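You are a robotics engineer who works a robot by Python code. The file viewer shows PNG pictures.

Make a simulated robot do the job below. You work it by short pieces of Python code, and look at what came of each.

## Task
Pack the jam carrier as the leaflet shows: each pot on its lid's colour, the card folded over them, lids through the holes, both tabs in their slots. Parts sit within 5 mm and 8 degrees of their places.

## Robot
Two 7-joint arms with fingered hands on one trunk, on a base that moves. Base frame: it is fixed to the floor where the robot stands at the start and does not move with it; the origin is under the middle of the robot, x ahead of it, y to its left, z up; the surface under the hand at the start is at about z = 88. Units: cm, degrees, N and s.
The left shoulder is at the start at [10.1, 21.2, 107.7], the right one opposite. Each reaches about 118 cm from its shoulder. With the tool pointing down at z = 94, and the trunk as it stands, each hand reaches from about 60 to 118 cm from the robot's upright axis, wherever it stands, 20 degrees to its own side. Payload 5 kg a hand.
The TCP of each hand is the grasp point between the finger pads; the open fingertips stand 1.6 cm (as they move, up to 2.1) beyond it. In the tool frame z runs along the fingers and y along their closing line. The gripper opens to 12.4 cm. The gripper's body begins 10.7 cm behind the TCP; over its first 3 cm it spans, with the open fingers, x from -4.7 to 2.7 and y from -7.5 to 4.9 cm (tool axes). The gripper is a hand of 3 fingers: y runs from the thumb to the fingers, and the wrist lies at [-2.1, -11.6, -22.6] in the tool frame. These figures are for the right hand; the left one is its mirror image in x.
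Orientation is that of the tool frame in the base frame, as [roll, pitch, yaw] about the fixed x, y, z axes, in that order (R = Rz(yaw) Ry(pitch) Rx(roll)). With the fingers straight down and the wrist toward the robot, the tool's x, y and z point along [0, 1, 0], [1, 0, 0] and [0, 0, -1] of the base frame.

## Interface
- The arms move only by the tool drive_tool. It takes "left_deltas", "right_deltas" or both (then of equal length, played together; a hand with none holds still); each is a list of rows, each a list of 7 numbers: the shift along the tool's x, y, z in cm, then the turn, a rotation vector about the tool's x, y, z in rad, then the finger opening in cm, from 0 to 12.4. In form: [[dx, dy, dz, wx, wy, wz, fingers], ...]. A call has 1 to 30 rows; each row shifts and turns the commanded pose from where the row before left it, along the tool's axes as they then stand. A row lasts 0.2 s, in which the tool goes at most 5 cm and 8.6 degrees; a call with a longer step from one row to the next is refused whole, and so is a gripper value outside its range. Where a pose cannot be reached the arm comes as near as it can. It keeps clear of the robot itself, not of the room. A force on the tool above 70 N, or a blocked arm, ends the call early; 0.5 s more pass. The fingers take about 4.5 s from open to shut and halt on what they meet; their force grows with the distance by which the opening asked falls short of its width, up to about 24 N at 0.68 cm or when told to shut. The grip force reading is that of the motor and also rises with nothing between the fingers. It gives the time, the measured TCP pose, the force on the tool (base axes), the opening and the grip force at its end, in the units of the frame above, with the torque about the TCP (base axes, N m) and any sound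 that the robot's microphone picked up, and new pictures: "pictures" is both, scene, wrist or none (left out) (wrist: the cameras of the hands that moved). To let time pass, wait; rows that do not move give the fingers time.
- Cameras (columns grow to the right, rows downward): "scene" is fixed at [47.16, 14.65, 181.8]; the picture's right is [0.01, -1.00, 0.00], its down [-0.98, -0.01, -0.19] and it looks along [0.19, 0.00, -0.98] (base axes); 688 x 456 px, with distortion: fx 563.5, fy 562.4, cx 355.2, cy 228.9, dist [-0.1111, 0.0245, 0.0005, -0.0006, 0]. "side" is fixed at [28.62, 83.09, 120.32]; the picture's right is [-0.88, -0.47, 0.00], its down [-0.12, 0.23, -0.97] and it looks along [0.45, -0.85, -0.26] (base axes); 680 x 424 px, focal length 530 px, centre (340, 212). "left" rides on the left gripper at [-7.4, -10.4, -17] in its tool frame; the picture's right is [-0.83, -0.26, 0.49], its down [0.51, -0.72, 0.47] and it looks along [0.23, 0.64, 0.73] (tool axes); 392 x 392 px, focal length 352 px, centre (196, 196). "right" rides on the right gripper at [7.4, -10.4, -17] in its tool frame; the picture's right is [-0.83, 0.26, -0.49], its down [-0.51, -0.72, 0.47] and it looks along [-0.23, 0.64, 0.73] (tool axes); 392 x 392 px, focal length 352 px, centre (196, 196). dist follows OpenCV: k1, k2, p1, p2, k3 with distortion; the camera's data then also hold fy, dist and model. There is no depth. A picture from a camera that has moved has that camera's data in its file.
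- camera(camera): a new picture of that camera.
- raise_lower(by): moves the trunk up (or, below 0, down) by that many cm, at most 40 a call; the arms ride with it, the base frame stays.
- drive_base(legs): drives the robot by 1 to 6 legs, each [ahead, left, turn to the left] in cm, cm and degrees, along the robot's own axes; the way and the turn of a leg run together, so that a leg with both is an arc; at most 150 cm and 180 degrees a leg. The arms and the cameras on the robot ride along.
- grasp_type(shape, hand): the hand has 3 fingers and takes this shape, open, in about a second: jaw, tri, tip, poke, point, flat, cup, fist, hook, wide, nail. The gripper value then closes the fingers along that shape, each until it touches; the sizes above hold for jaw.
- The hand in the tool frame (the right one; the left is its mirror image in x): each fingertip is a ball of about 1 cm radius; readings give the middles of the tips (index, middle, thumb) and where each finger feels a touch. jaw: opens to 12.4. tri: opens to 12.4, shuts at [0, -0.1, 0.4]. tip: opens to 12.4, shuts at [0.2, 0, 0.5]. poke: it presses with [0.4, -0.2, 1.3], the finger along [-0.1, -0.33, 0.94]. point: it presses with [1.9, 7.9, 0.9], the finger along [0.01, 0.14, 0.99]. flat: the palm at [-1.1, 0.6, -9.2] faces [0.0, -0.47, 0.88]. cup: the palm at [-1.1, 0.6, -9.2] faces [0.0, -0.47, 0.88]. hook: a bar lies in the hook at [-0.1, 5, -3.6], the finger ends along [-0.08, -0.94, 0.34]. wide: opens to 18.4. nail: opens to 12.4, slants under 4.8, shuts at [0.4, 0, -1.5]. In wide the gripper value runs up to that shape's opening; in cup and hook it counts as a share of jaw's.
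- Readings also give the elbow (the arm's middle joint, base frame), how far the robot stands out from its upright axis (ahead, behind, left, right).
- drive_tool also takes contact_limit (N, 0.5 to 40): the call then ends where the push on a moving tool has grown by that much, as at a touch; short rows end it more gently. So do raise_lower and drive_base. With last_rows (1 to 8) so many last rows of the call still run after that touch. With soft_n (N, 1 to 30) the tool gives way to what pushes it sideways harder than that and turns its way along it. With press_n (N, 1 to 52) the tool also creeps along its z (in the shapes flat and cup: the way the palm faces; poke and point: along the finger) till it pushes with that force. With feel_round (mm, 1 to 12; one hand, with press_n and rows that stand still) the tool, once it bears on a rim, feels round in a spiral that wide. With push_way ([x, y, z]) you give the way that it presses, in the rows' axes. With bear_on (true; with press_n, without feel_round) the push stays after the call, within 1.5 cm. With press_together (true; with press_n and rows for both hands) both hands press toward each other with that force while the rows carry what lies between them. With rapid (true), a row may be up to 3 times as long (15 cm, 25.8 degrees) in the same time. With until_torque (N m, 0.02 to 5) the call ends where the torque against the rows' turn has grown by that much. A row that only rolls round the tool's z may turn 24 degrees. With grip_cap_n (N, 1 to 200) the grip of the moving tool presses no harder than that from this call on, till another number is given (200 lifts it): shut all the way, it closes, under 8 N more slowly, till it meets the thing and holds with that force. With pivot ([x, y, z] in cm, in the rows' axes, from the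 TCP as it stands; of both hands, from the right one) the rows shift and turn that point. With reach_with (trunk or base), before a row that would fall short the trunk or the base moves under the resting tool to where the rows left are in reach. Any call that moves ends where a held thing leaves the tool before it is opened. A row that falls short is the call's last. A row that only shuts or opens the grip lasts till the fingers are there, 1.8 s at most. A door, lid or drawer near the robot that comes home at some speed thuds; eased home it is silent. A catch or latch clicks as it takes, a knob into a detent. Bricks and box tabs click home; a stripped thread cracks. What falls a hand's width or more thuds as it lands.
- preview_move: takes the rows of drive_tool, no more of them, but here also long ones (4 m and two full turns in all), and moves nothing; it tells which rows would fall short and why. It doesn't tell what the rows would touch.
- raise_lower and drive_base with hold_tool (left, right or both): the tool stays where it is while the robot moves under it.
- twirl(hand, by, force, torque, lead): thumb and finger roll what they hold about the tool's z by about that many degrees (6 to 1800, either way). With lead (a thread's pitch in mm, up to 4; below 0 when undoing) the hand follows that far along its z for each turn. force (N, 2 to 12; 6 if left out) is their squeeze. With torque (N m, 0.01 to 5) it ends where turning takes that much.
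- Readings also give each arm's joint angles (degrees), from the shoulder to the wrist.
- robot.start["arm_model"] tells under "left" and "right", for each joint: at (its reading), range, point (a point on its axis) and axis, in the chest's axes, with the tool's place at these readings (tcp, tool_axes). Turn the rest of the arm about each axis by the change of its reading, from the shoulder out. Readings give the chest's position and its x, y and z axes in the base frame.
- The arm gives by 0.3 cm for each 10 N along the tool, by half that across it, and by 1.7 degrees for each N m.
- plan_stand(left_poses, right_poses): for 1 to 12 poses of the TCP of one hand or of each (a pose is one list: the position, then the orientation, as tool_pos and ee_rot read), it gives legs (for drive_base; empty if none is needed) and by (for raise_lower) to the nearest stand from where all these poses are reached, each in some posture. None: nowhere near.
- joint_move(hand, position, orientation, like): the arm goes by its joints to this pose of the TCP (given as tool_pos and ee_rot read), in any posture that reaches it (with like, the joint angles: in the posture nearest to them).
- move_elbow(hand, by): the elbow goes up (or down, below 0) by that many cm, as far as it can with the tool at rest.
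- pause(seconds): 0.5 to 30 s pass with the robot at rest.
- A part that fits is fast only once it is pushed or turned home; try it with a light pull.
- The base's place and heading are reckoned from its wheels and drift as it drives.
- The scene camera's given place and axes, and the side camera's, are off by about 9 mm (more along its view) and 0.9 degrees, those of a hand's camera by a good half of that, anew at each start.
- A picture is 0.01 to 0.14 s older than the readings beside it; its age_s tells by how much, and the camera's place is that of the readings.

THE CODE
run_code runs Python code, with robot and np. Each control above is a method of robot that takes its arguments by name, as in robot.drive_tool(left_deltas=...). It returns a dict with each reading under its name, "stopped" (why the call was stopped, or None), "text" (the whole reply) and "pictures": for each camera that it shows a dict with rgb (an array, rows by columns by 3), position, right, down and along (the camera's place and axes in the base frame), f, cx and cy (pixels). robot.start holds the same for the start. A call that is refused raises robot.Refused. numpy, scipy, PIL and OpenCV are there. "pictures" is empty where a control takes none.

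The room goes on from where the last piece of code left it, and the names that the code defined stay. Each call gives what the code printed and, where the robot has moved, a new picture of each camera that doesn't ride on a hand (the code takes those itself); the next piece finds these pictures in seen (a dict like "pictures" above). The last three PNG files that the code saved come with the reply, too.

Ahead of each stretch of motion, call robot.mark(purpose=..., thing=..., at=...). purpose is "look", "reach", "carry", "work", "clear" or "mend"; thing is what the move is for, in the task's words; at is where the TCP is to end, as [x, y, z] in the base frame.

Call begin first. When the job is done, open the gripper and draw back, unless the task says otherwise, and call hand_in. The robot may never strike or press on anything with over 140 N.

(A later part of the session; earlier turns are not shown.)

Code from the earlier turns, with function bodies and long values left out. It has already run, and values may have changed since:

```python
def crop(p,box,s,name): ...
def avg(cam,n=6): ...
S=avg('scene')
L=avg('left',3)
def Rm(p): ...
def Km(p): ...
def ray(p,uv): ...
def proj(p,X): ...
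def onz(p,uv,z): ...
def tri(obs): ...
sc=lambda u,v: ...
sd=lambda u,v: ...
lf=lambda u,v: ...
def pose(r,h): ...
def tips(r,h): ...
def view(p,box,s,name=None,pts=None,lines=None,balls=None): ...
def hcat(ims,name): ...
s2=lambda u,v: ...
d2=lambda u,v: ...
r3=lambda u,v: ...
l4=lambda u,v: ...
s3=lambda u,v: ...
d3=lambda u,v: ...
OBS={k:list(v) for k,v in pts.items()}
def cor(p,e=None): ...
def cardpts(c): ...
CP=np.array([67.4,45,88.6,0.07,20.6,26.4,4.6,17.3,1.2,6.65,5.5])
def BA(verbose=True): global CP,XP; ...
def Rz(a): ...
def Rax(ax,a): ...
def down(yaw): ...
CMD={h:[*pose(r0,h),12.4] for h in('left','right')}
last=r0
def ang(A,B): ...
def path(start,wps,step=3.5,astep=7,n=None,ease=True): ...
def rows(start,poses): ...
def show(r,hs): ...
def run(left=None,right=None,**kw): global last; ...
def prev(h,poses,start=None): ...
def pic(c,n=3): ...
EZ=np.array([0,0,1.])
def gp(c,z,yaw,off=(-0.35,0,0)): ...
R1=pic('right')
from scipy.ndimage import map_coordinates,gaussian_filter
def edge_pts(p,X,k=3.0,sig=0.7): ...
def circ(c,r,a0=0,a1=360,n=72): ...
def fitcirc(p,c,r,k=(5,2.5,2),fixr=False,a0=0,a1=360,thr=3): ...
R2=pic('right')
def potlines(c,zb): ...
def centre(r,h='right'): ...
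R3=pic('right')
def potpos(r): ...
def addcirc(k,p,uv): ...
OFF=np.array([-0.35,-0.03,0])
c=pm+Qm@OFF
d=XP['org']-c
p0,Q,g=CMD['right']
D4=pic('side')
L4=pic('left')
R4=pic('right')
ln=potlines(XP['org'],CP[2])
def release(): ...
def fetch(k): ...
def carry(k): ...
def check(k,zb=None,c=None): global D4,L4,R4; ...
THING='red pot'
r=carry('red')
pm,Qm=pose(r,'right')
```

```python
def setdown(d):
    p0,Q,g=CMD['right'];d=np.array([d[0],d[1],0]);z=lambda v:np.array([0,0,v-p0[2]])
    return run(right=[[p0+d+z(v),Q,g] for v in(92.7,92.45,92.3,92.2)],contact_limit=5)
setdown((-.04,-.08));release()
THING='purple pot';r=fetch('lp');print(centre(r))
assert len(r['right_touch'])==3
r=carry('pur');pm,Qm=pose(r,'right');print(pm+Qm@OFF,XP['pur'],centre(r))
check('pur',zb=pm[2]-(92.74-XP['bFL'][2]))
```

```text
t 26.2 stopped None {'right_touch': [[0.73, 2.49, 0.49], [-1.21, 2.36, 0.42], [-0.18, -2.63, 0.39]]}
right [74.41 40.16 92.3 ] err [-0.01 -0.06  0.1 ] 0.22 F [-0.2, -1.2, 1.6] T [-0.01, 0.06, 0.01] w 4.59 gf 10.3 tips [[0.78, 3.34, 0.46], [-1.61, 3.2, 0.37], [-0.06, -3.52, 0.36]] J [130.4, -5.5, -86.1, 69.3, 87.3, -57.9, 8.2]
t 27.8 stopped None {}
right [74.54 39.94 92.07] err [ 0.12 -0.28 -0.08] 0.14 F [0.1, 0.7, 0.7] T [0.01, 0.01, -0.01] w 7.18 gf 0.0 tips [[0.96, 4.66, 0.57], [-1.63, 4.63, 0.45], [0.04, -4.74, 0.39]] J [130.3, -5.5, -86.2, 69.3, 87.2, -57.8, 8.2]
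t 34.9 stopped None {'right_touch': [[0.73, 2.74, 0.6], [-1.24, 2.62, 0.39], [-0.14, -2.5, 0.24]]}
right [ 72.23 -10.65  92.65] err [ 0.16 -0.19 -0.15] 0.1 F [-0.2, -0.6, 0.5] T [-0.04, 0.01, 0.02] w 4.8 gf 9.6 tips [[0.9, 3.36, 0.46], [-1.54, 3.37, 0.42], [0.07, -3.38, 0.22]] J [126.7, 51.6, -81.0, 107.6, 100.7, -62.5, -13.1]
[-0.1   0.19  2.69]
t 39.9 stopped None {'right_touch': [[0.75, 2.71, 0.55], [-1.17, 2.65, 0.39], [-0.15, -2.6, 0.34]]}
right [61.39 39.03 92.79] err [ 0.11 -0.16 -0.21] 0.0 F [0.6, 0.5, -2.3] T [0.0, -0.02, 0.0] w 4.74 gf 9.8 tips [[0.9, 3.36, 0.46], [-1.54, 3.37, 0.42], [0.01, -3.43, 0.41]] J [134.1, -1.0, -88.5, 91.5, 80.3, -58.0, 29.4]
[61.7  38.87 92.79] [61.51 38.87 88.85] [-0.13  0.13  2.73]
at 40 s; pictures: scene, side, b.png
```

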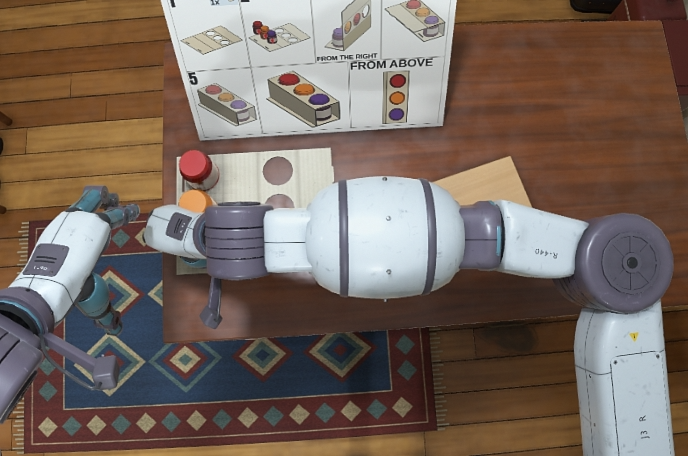

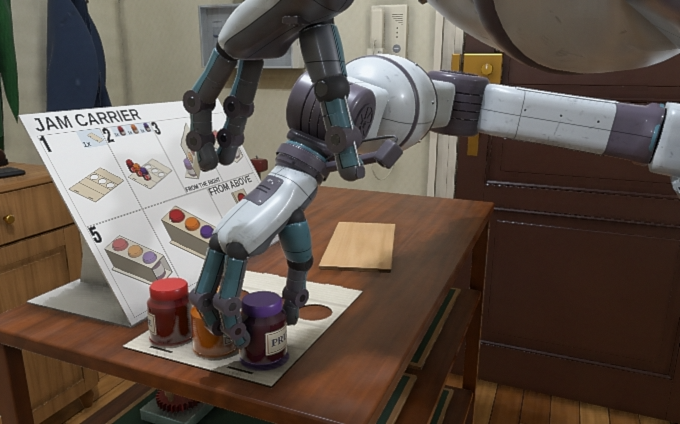

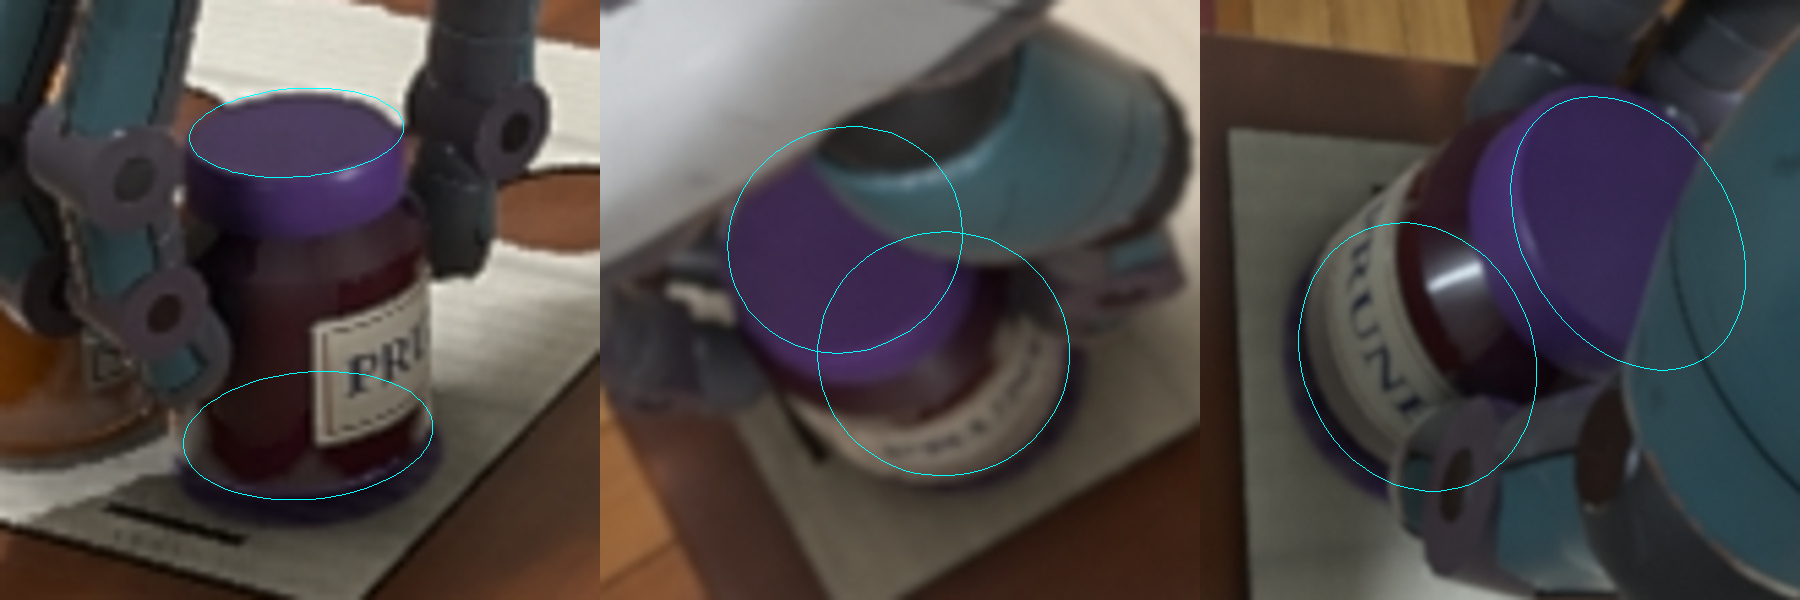

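```python
setdown((-.1,-.06));release()
yaw=CP[3];EW=np.array([np.cos(yaw),np.sin(yaw),0]);EU=np.array([np.sin(yaw),-np.cos(yaw),0]);O=CP[:3].copy();YAW=np.degrees(yaw)
def W(u,w,h=0): return O+u*EU+w*EW+h*EZ
def loc(X): return (np.array(X)-O)@np.array([EU,EW,EZ]).T
us=np.arange(-1,28,.03)
import io
for p,ws in((S,(-9.8,-3.3,3.3,9.8)),(R1,(-9.8,-3.3,3.3)),(L,(-3.3,3.3,9.8))):
    g=p['rgb'].astype(float).mean(2);v=0
    for w in ws:
        for dw in np.linspace(-.3,.3,7):
            uv=proj(cor(p),np.array([W(u,w+dw) for u in us]));v=v+map_coordinates(g,[uv[:,1]-.5,uv[:,0]-.5],order=1,mode='nearest')
    print(p['cam'],[round(us[(us>a-.6)&(us<a+.6)][v[(us>a-.6)&(us<a+.6)].argmin()],2) for a in(8.05,14,20.8)])
print('tab',loc(onz(cor(R2),[r3(347,438),r3(355,446),r3(453,454),r3(455,446)],CP[2])))
print('slot',loc(onz(cor(R3),[r3(206,745),r3(206,762),r3(362,753),r3(362,769)],CP[2])))
print('table edge',loc(onz(cor(R3),[r3(0,585),r3(580,643)],CP[2]-.2)),loc(onz(cor(S),[(163,342),(430,327)],CP[2]-.2)))
def rollw(a,yaw=0): return Rax(EW,a)@down(YAW+yaw)   # a>0: fingers point to the left
PT=np.array([1.9,7.76,-0.1])
print(rollw(60)[:,2])
Q=rollw(62)
prev('right',[[CMD['right'][0]+[0,0,8],CMD['right'][1],7.4],[W(33,-3.3,9)-Q@PT,Q,7.4],[W(19,-3.3,6)-Q@PT,Q,7.4],[W(9,-3.3,12)-rollw(50)@PT,rollw(50),7.4],[W(2,-3.3,7)-rollw(30)@PT,rollw(30),7.4]])
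prev('left',[[W(17.4,-3.3,3),rollw(0),3],[W(17.4,-3.3,-1),rollw(0),3],[W(15.7,-3.3,5),rollw(-35),3]])
```

```text
t 41.1 stopped None {'right_touch': [[0.67, 2.72, 0.53], [-1.18, 2.61, 0.43], [-0.07, -2.64, 0.37]]}
right [61.11 39.02 92.17] err [-0.07 -0.11 -0.03] 0.14 F [-0.4, -0.2, 1.5] T [-0.02, 0.02, -0.02] w 4.74 gf 10.0 tips [[0.9, 3.36, 0.46], [-1.56, 3.31, 0.45], [0.01, -3.43, 0.41]] J [133.6, -1.0, -88.8, 91.7, 79.6, -57.7, 29.7]
t 42.8 stopped None {}
right [61.13 38.94 91.99] err [-0.05 -0.19 -0.16] 0.14 F [-0.6, 0.8, 0.3] T [-0.01, -0.02, -0.03] w 7.17 gf 0.0 tips [[0.83, 4.72, 0.48], [-1.62, 4.63, 0.66], [-0.13, -4.67, 0.41]] J [133.5, -1.0, -88.9, 91.8, 79.4, -57.6, 29.8]
scene [np.float64(8.06), np.float64(14.03), np.float64(20.9)]
right [np.float64(8.09), np.float64(14.06), np.float64(20.93)]
left [np.float64(8.03), np.float64(14.03), np.float64(20.93)]
tab [[26.62 -7.    0.  ]
 [26.85 -6.83  0.  ]
 [26.85 -4.11  0.  ]
 [26.58 -3.99  0.  ]]
slot [[ 1.05 -7.13  0.  ]
 [ 1.41 -7.12  0.  ]
 [ 1.06 -3.87  0.  ]
 [ 1.43 -3.89  0.  ]]
table edge [[ -2.19 -11.1   -0.2 ]
 [ -2.38   2.29  -0.2 ]] [[ -2.29 -21.09  -0.2 ]
 [ 41.11 -21.11  -0.2 ]]
[-0.07  0.86 -0.5 ]
every row is in reach
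right fingertips at the last pose, as now bent (base frame): [[61.7, 40.8, 94.7], [61.8, 38.7, 93.5], [52.4, 39.1, 94.3]]
left hand would fall short: row 1, 2, 3 (row 1: the arm would meet the other arm; short by 15.9 cm and 2.0 degrees; another posture of the arm reaches the last pose; with reach_with the robot looks for a place from which the rows are in reach)
left fingertips at the last pose, as now bent (base frame): [[72.8, 27.8, 94.0], [72.7, 29.7, 92.5], [58.5, 27.4, 93.7]]
at 43 s; pictures: scene, side
```

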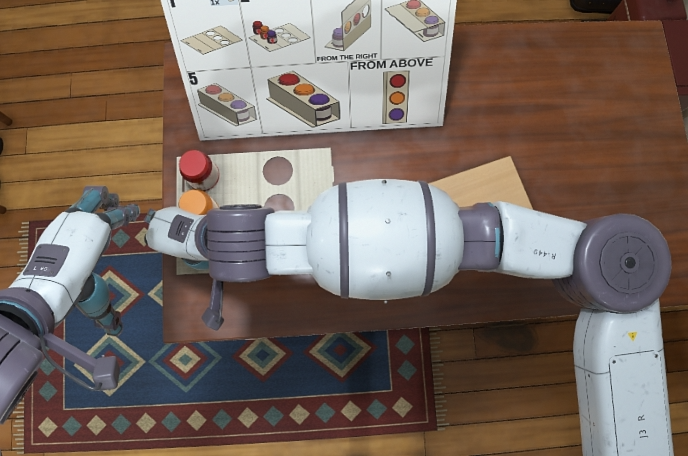

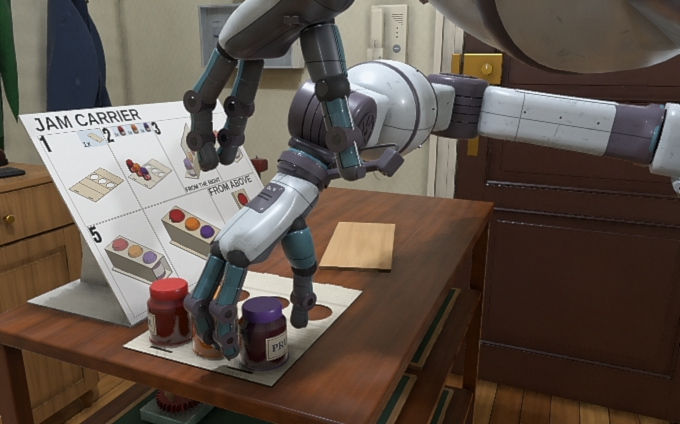

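```python
def both(lp,rp,dl=0,dr=0,**kw):
    lp=[[CMD['left'][0],CMD['left'][1],lp[0][2]]]*dl+lp;rp=[[CMD['right'][0],CMD['right'][1],CMD['right'][2]]]*dr+rp
    n=max(len(lp),len(rp));lp=lp+[lp[-1]]*(n-len(lp));rp=rp+[rp[-1]]*(n-len(rp))
    return run(left=lp,right=rp,**kw)
QL=rollw(0);NL=np.array([-.4,0,-1.5])
robot.mark(purpose='reach',thing='card',at=list(map(float,W(17.41,-3.3,.4)-QL@NL)))
r=robot.grasp_type(shape='nail',hand='left');show(r,['left'])
p0,Q0,g=CMD['right'];Q=rollw(60)
rp=path(CMD['right'],[(p0+[0,0,5.5],Q0,g),(p0+[0,-4,9],Q0,g),(W(34,-3.3,8)-Q@PT,Q,g)],step=2.8,astep=6)
lp=path(CMD['left'],[(W(15,-4.5,14),QL,3.0),(W(17.41,-3.3,3.5)-QL@NL,QL,3.0)],step=2.5)
lp=[[a,b,3.0] for a,b,_ in lp]
print(len(rp),len(lp))
r=both(lp,rp,dl=min(30-len(lp),len(rp)-8));print(r['left_elbow'],r['right_elbow'])
r5=r;L5=pic('left');R5=pic('right');D5=pic('side')
A=np.array(list(XP.values()));t=tips(r,'left')
hcat([view(cor(L5),(0,0,392,392),2.4,pts=A,balls=t),view(cor(R5),(0,0,392,392),2.4,pts=A,balls=t)],'a.png')
view(cor(D5),(220,200,380,340),7,'b.png',pts=A,balls=t)
```

```text
t 43.7 stopped None {}
left [ 55.73  43.01 112.38] err [-0.01  0.    0.01] 0.0 F [-0.7, 0.1, 0.3] T [0.01, 0.02, -0.01] w 11.58 gf 0.0 tips [[-0.12, 6.96, 0.33], [1.25, -0.38, -5.52], [-0.08, -7.25, 0.32]] J [51.5, 98.0, 19.3, 123.9, 94.5, -83.5, 36.5]
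21 15
t 50.2 stopped None {}
left [65.85 26.81 90.89] err [-0.   -0.01  0.04] 0.29 F [0.3, 0.6, 0.6] T [-0.04, 0.02, 0.01] w 3.0 gf 0.1 tips [[-0.38, 2.49, -1.5], [1.32, -0.39, -5.66], [-0.32, -2.61, -1.67]] J [7.4, 127.6, 25.2, 130.8, 68.2, -49.3, 82.6]
right [59.56  8.29 95.25] err [-0.06 -0.09  0.1 ] 0.22 F [0.6, -0.3, 0.0] T [-0.01, -0.05, 0.01] w 7.18 gf 0.2 tips [[0.83, 4.72, 0.48], [-1.62, 4.63, 0.66], [-0.13, -4.67, 0.41]] J [103.6, 50.1, -69.4, 136.8, 43.0, -45.9, 112.6]
[27.82, 57.95, 132.72] [41.13, -55.77, 95.6]
at 50 s; pictures: scene, side, a.png, b.png
```

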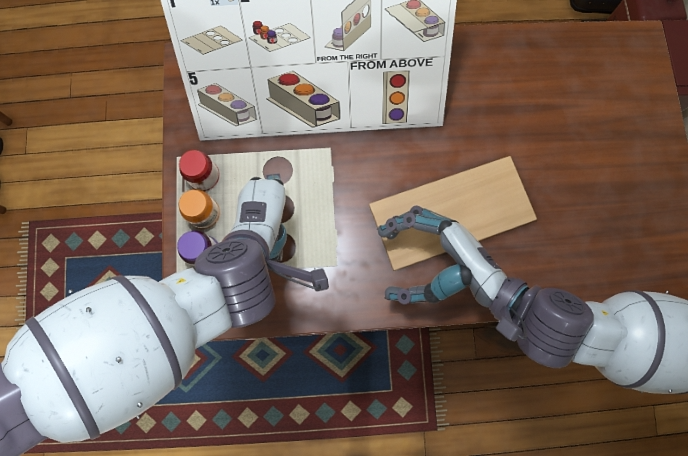

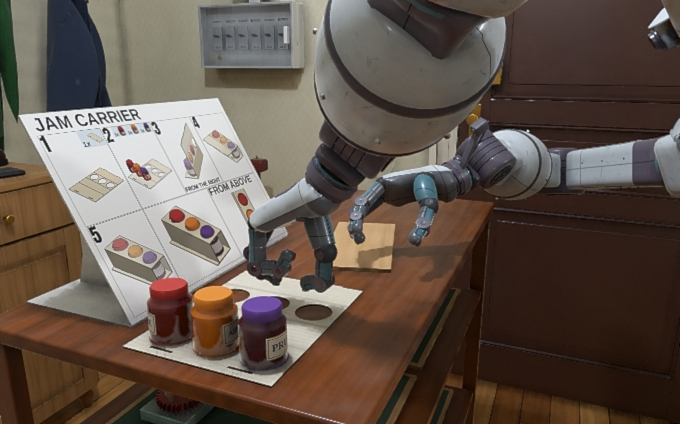

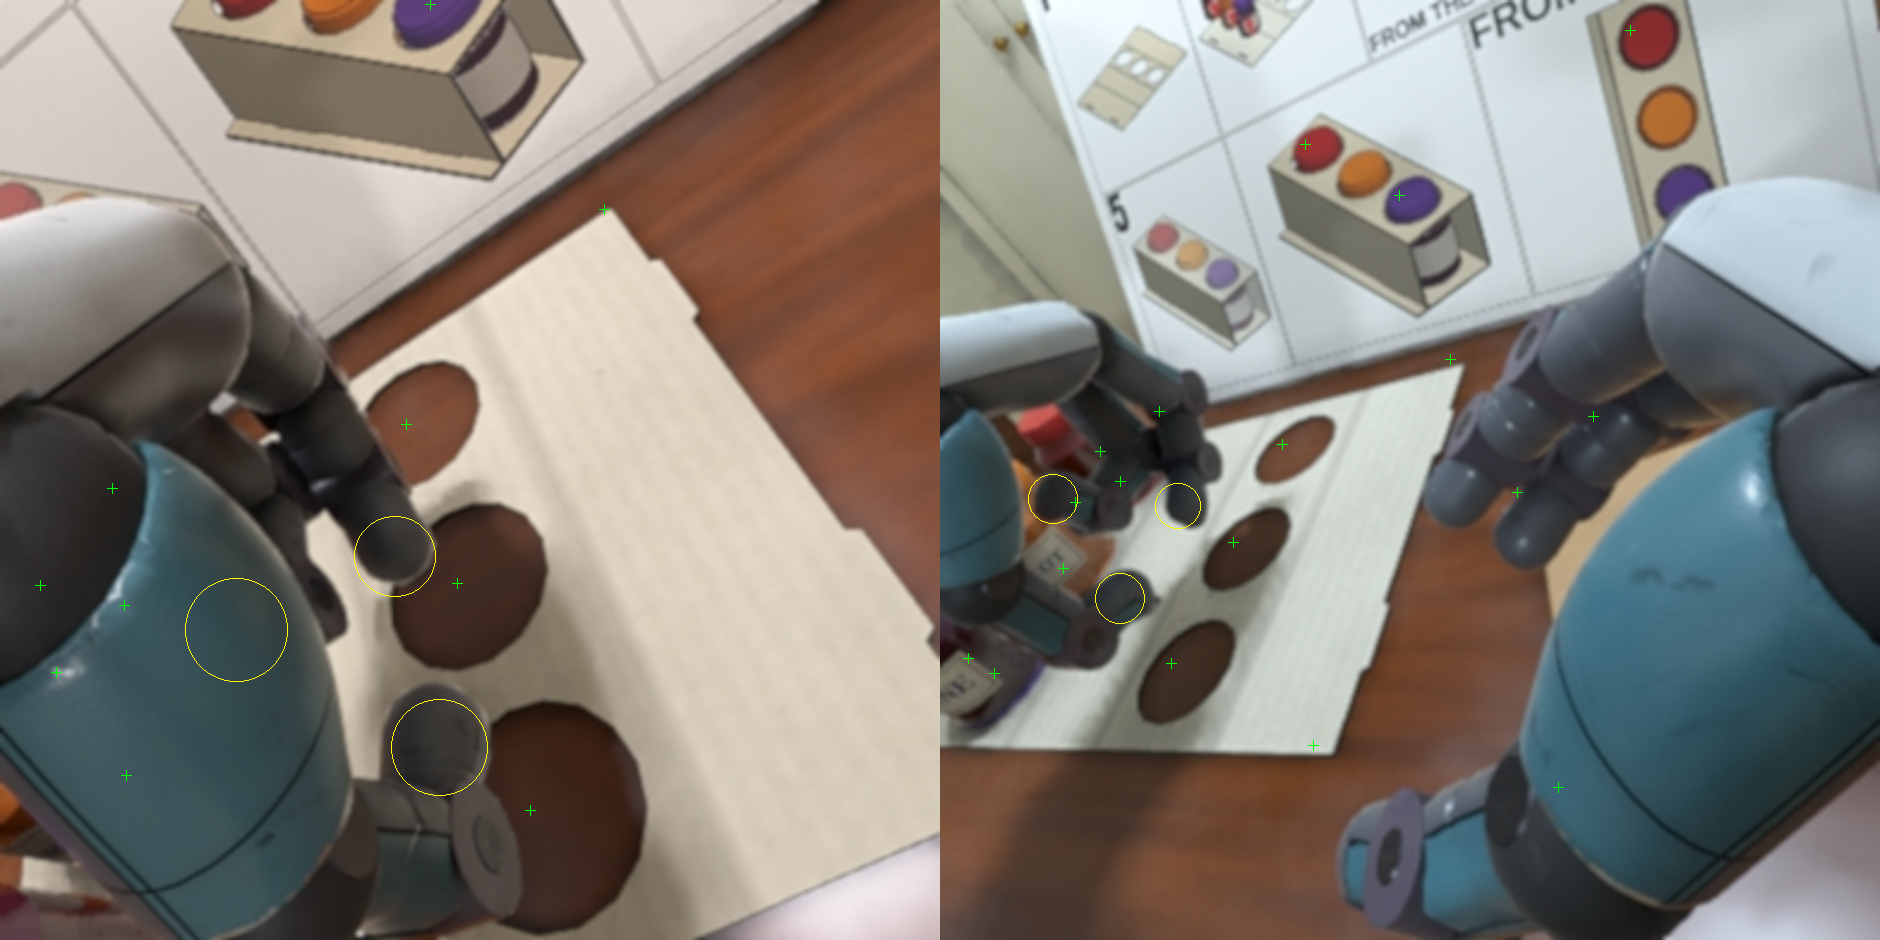

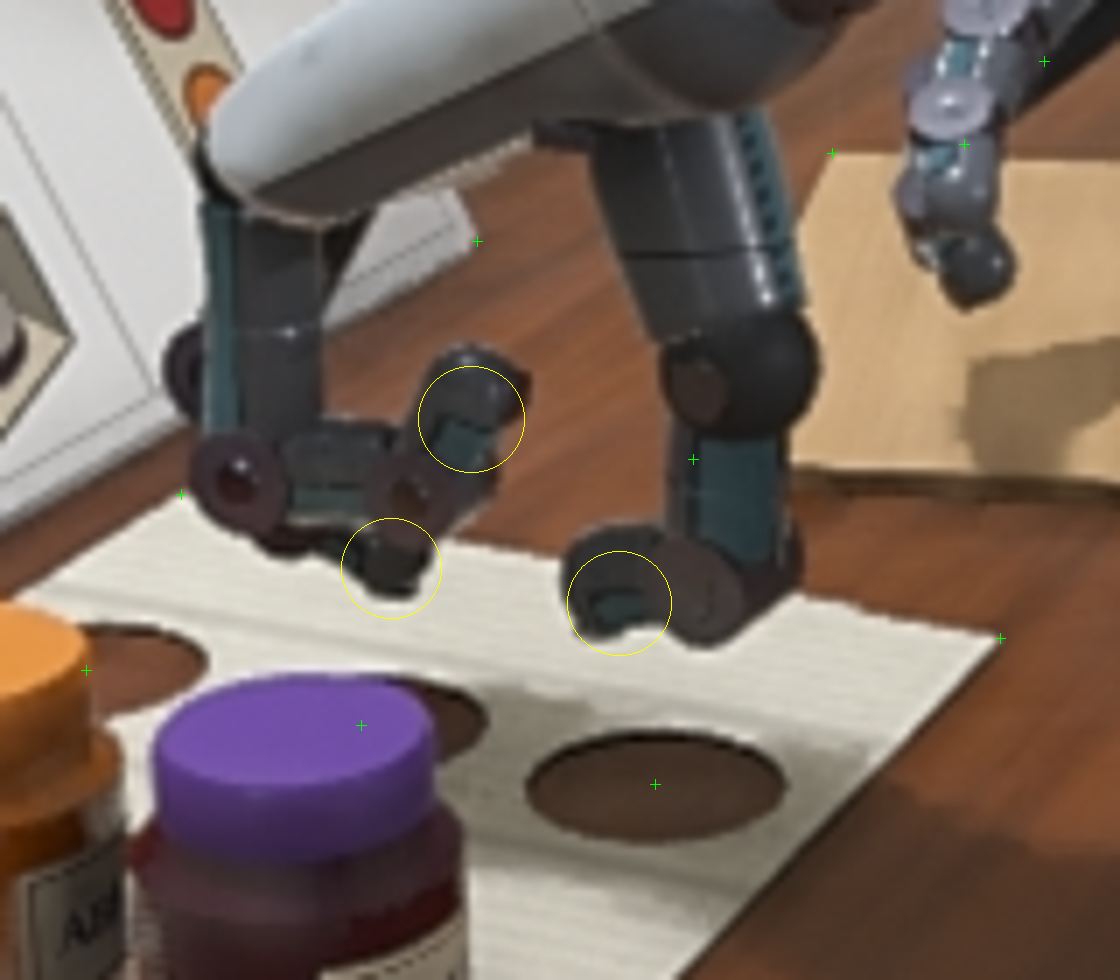

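```python
lq=lambda u,v:(u/2.4,v/2.4);rq=lambda u,v:((u-940)/2.4,v/2.4)
OBS['FR'].append((L5,lq(610,207)));addcirc('h2',L5,lq(469,586))
for k,uv in dict(FR=(1464,364),NR=(1335,753),lfr2=(1318,149),lfp2=(1413,199),lfred=(1649,37)).items(): OBS[k].append((R5,rq(*uv)))
for k,uv in dict(h1=(1295,449),h2=(1247,548),h3=(1187,671)).items(): addcirc(k,R5,rq(*uv))
BA()
def setframe():
    global EW,EU,O,YAW
    yaw=CP[3];EW=np.array([np.cos(yaw),np.sin(yaw),0]);EU=np.array([np.sin(yaw),-np.cos(yaw),0]);O=CP[:3].copy();YAW=np.degrees(yaw)
setframe()
A=np.array(list(XP.values()));t=tips(r5,'left');print(loc(t))
hcat([view(cor(L5),(110,180,310,392),4,pts=A,balls=t),view(cor(R5),(20,170,160,310),6,pts=A,balls=t)],'a.png')
view(cor(D5),(220,200,380,340),7,'b.png',pts=A,balls=np.r_[t,tips(r5,'right')])
S5=pic('scene')
for k in('red','org','pur'):
    c,rr,e=fitcirc(S5,XP[k]+[0,0,6.8],2.17,k=(2,1.5));print(k,loc(c)-loc(XP[k]),rr,e)
```

```text
h2 [69.06 26.46 88.85] 2.53 0.012
h1 [75.18 26.06 88.85] 2.4 0.016
h2 [68.72 25.52 88.85] 2.42 0.017
h3 [62.28 25.   88.85] 2.44 0.017
cost 42.689859586712615 229
scene [ 0.14 -0.06  1.72] [ 0.26  0.46 -1.11]
side [ 0.55 -0.11 -0.14] [-0.16 -0.25 -0.29]
left [ 0.1  -0.03  0.75] [ 0.16  0.71 -0.16]
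right [-0.62  0.24  0.98] [0.17 0.04 0.25]
card [67.66 44.13 88.12  0.08 20.54 26.64  4.64 17.42  1.24  6.62  5.54] yaw 4.848818980620765 sig [0.06 0.06 0.05]
bFL [70.21 11.7  88.55] [0.07 0.06 0.08]
bNL [59.14  7.34 88.55] [0.06 0.05 0.08]
bNR [ 68.41 -16.81  88.55] [0.1  0.11 0.08]
bFR [ 79.6  -12.56  88.55] [0.07 0.06 0.08]
lo [66.28  5.34 95.26] [0.07 0.05 0.09]
lr [67.92 -2.66 95.26] [0.09 0.09 0.09]
lp [ 72.39 -10.57  95.26] [0.1  0.1  0.09]
lfBL [80.8  41.15 88.2 ] [0.08 0.07 0.07]
lfBR [84.76 -0.89 88.2 ] [0.08 0.04 0.07]
lfTR [ 99.76   0.46 114.41] [0.2  0.06 0.12]
lfred [88.84  7.77 96.8 ] [0.1  0.04 0.09]
lfr2 [87.9  25.07 98.03] [0.09 0.06 0.06]
lfp2 [86.26 20.36 94.42] [0.09 0.06 0.07]
[[17.49 -0.78  4.28]
 [15.76 -3.65  8.43]
 [17.41 -5.88  4.45]]
red [-0.02  0.01  6.8 ] 2.1557561084766528 0.0174665560802727
org [-0.03  0.03  6.8 ] 2.159799687469997 0.018141396602753268
pur [-0.26 -0.03  6.8 ] 2.157857734817096 0.019211766378455675
at 50 s; pictures: a.png, b.png
```

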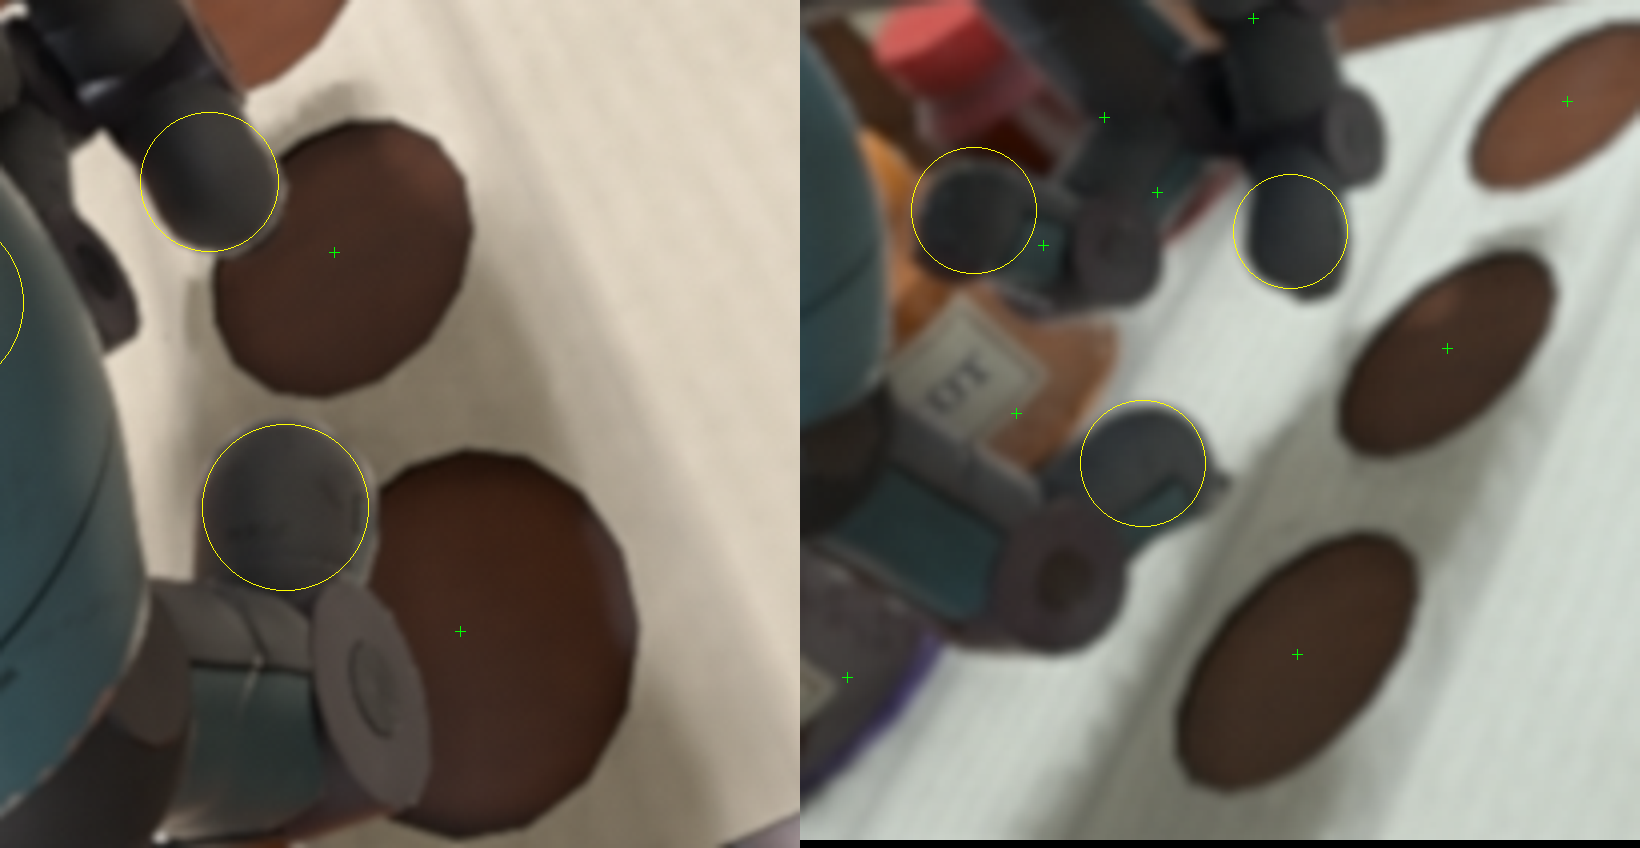

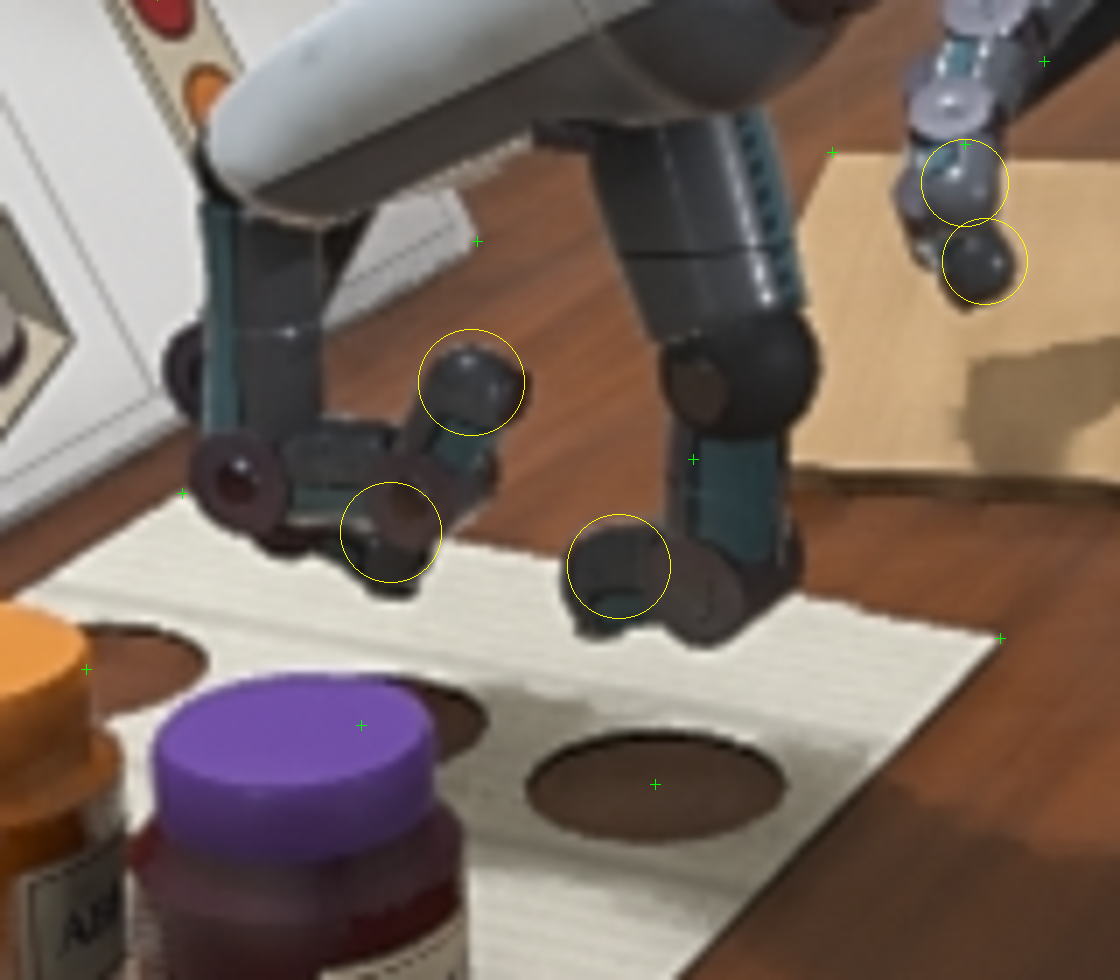

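```python
QL=rollw(0);NL=np.array([-.35,-.06,-1.58])
pl=W(17.42,-3.31,1.6)-QL@NL
robot.mark(purpose='reach',thing='card',at=list(map(float,pl-[0,0,.5])))
r=run(left=path(CMD['left'],[(pl,QL,3.0)],step=.9),contact_limit=4)
r=run(left=[CMD['left']]*5,press_n=3);print(loc(tips(r,'left')))
L6=pic('left');R6=pic('right');D6=pic('side');t=tips(r,'left')
hcat([view(cor(L6),(110,180,310,392),4),view(cor(R6),(20,170,160,310),6)],'a.png')
view(cor(D6),(140,250,340,390),7,'b.png',lines=sum([potlines(XP[k],CP[2]-.07) for k in('red','org','pur')],[]))
```

```text
t 51.7 stopped None {}
left [65.81 26.84 88.18] err [-0.05 -0.    0.04] 0.32 F [1.5, 0.4, 0.3] T [0.01, 0.0, 0.0] w 3.0 gf 0.2 tips [[-0.38, 2.49, -1.5], [1.32, -0.39, -5.66], [-0.32, -2.61, -1.67]] J [4.2, 127.4, 25.1, 131.2, 63.5, -49.0, 85.9]
t 53.2 stopped None {}
left [65.82 26.75 87.54] err [-0.04 -0.09 -0.6 ] 0.32 F [0.1, -0.1, 0.0] T [0.01, 0.01, 0.02] w 3.0 gf 0.2 tips [[-0.38, 2.49, -1.5], [1.32, -0.39, -5.66], [-0.32, -2.61, -1.67]] J [3.5, 127.4, 25.1, 131.2, 62.5, -48.9, 86.6]
[[17.55 -0.81  0.93]
 [15.82 -3.69  5.08]
 [17.46 -5.91  1.1 ]]
at 53 s; pictures: scene, side, a.png, b.png
```

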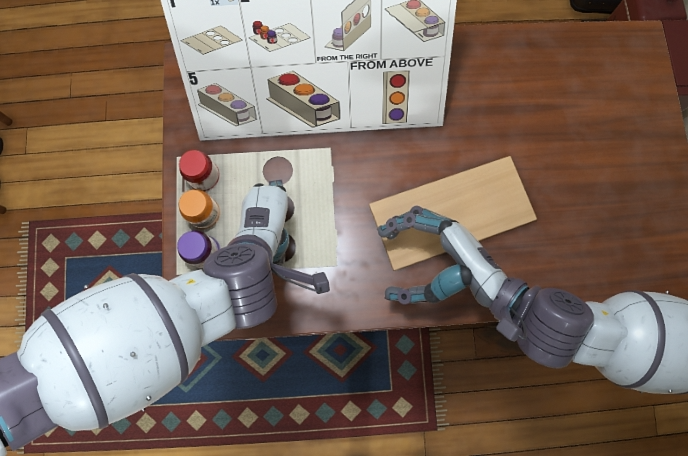

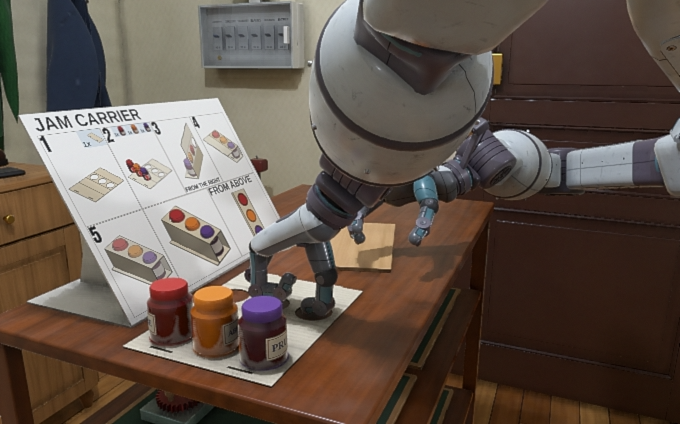

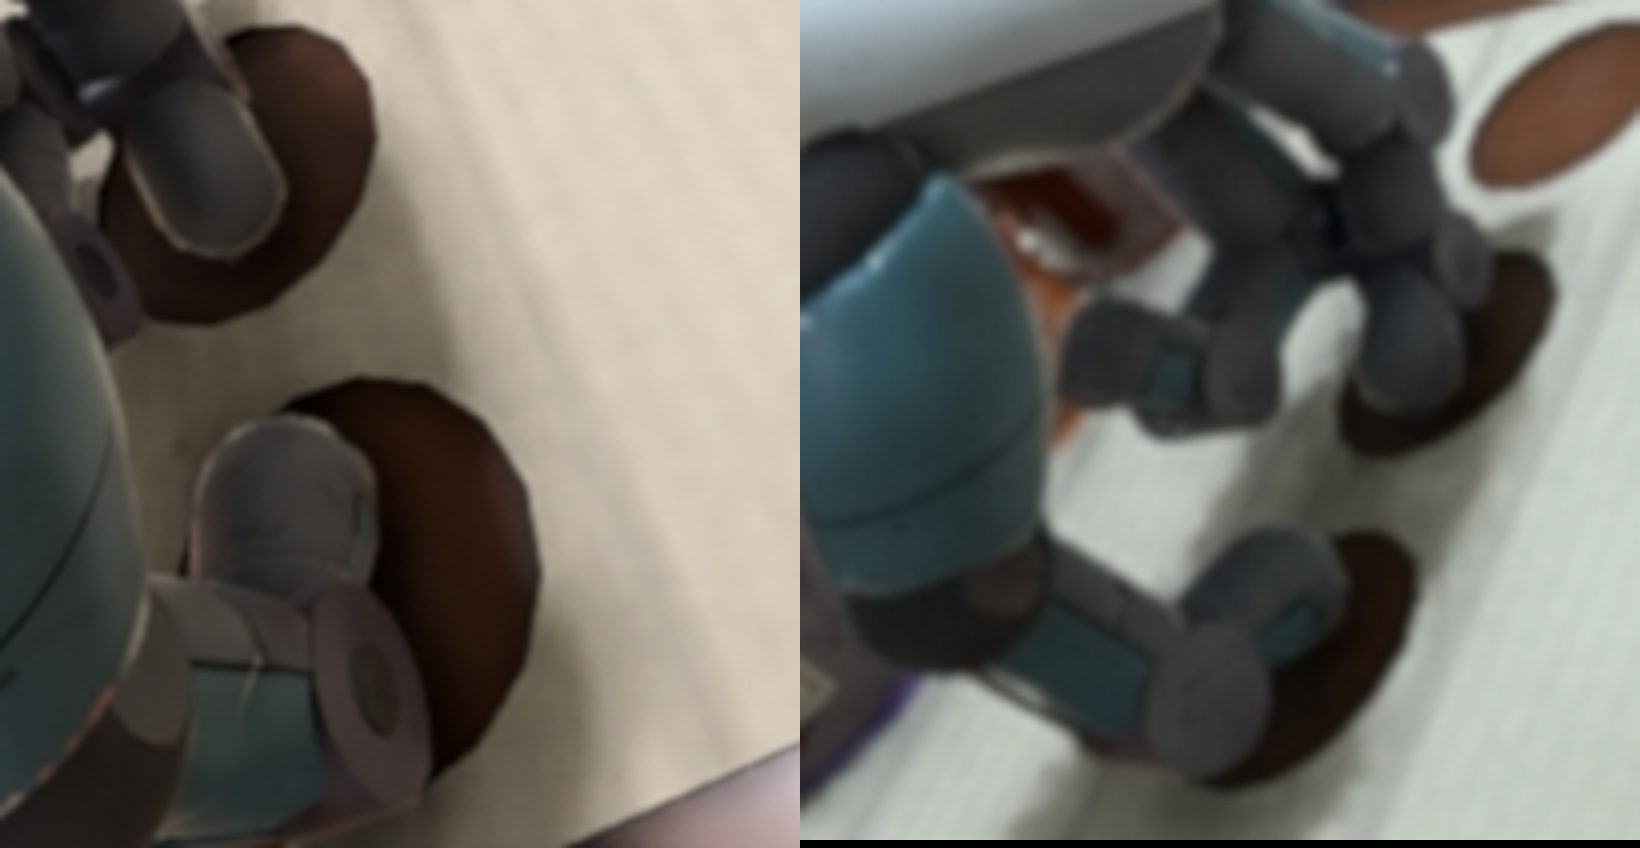

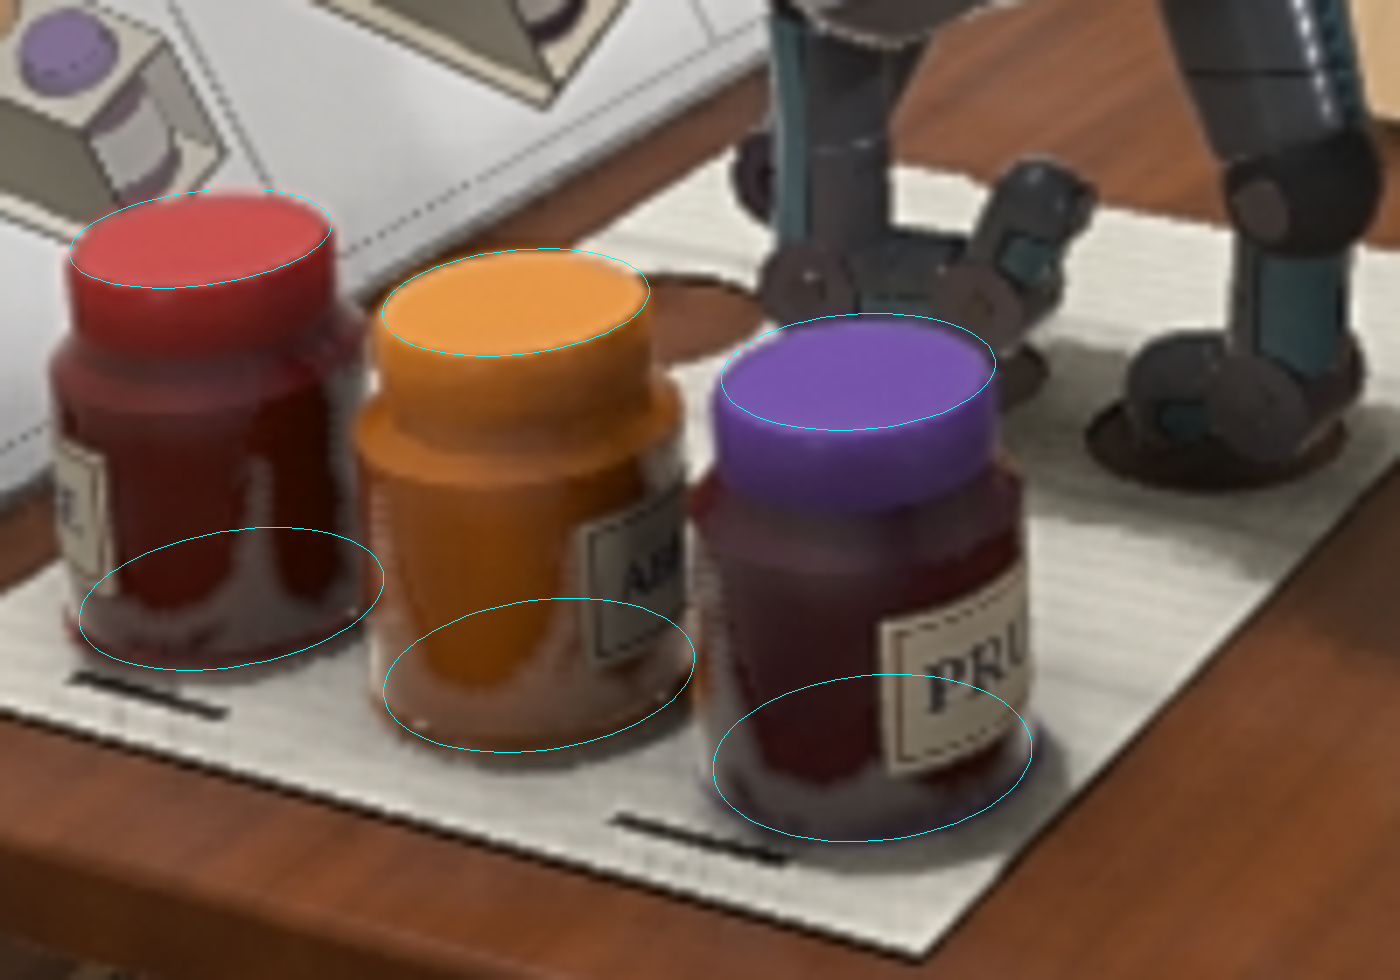

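```python
def sync(h): CMD[h][0]=pose(last,h)[0]
sync('left')
r=run(left=[CMD['left']]*4,press_n=3);sync('left');print(loc(tips(r,'left')))
if r['left_force'][2]>1.5:
    p,Q,g=CMD['left']
    r=run(left=[[p,Q,0]]*3,press_n=3,grip_cap_n=5);sync('left');print(loc(tips(r,'left')))
L6=pic('left');R6=pic('right');D6=pic('side');t=tips(r,'left')
hcat([view(cor(L6),(110,180,310,392),4),view(cor(R6),(20,170,160,310),6)],'a.png')
view(cor(D6),(220,240,380,340),7,'b.png')
```

```text
t 54.4 stopped None {'left_touch': [[-0.82, 1.91, -0.52], None, None]}
left [65.79 26.86 87.4 ] err [-0.03  0.11 -0.14] 0.4 F [0.1, 0.5, 2.6] T [-0.02, -0.04, 0.03] w 2.99 gf 0.1 tips [[-0.38, 2.49, -1.5], [1.32, -0.39, -5.66], [-0.32, -2.61, -1.67]] J [3.3, 127.3, 25.1, 131.3, 62.1, -48.9, 86.8]
[[17.43 -0.84  0.79]
 [15.7  -3.72  4.94]
 [17.35 -5.94  0.95]]
t 56.8 stopped None {'left_touch': [[-0.47, 0.85, -0.58], None, [0.19, -0.93, -0.61]]}
left [65.83 26.87 87.35] err [ 0.04  0.01 -0.05] 0.39 F [1.1, 0.9, 5.1] T [-0.05, -0.04, 0.04] w 1.04 gf 4.9 tips [[-0.63, 1.46, -1.55], [1.34, -0.39, -6.8], [-0.33, -1.71, -1.69]] J [3.2, 127.3, 25.1, 131.2, 62.2, -48.9, 86.9]
[[17.67 -1.83  0.79]
 [15.66 -3.67  6.03]
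 [17.36 -4.99  0.93]]
at 57 s; pictures: scene, side, a.png, b.png
```

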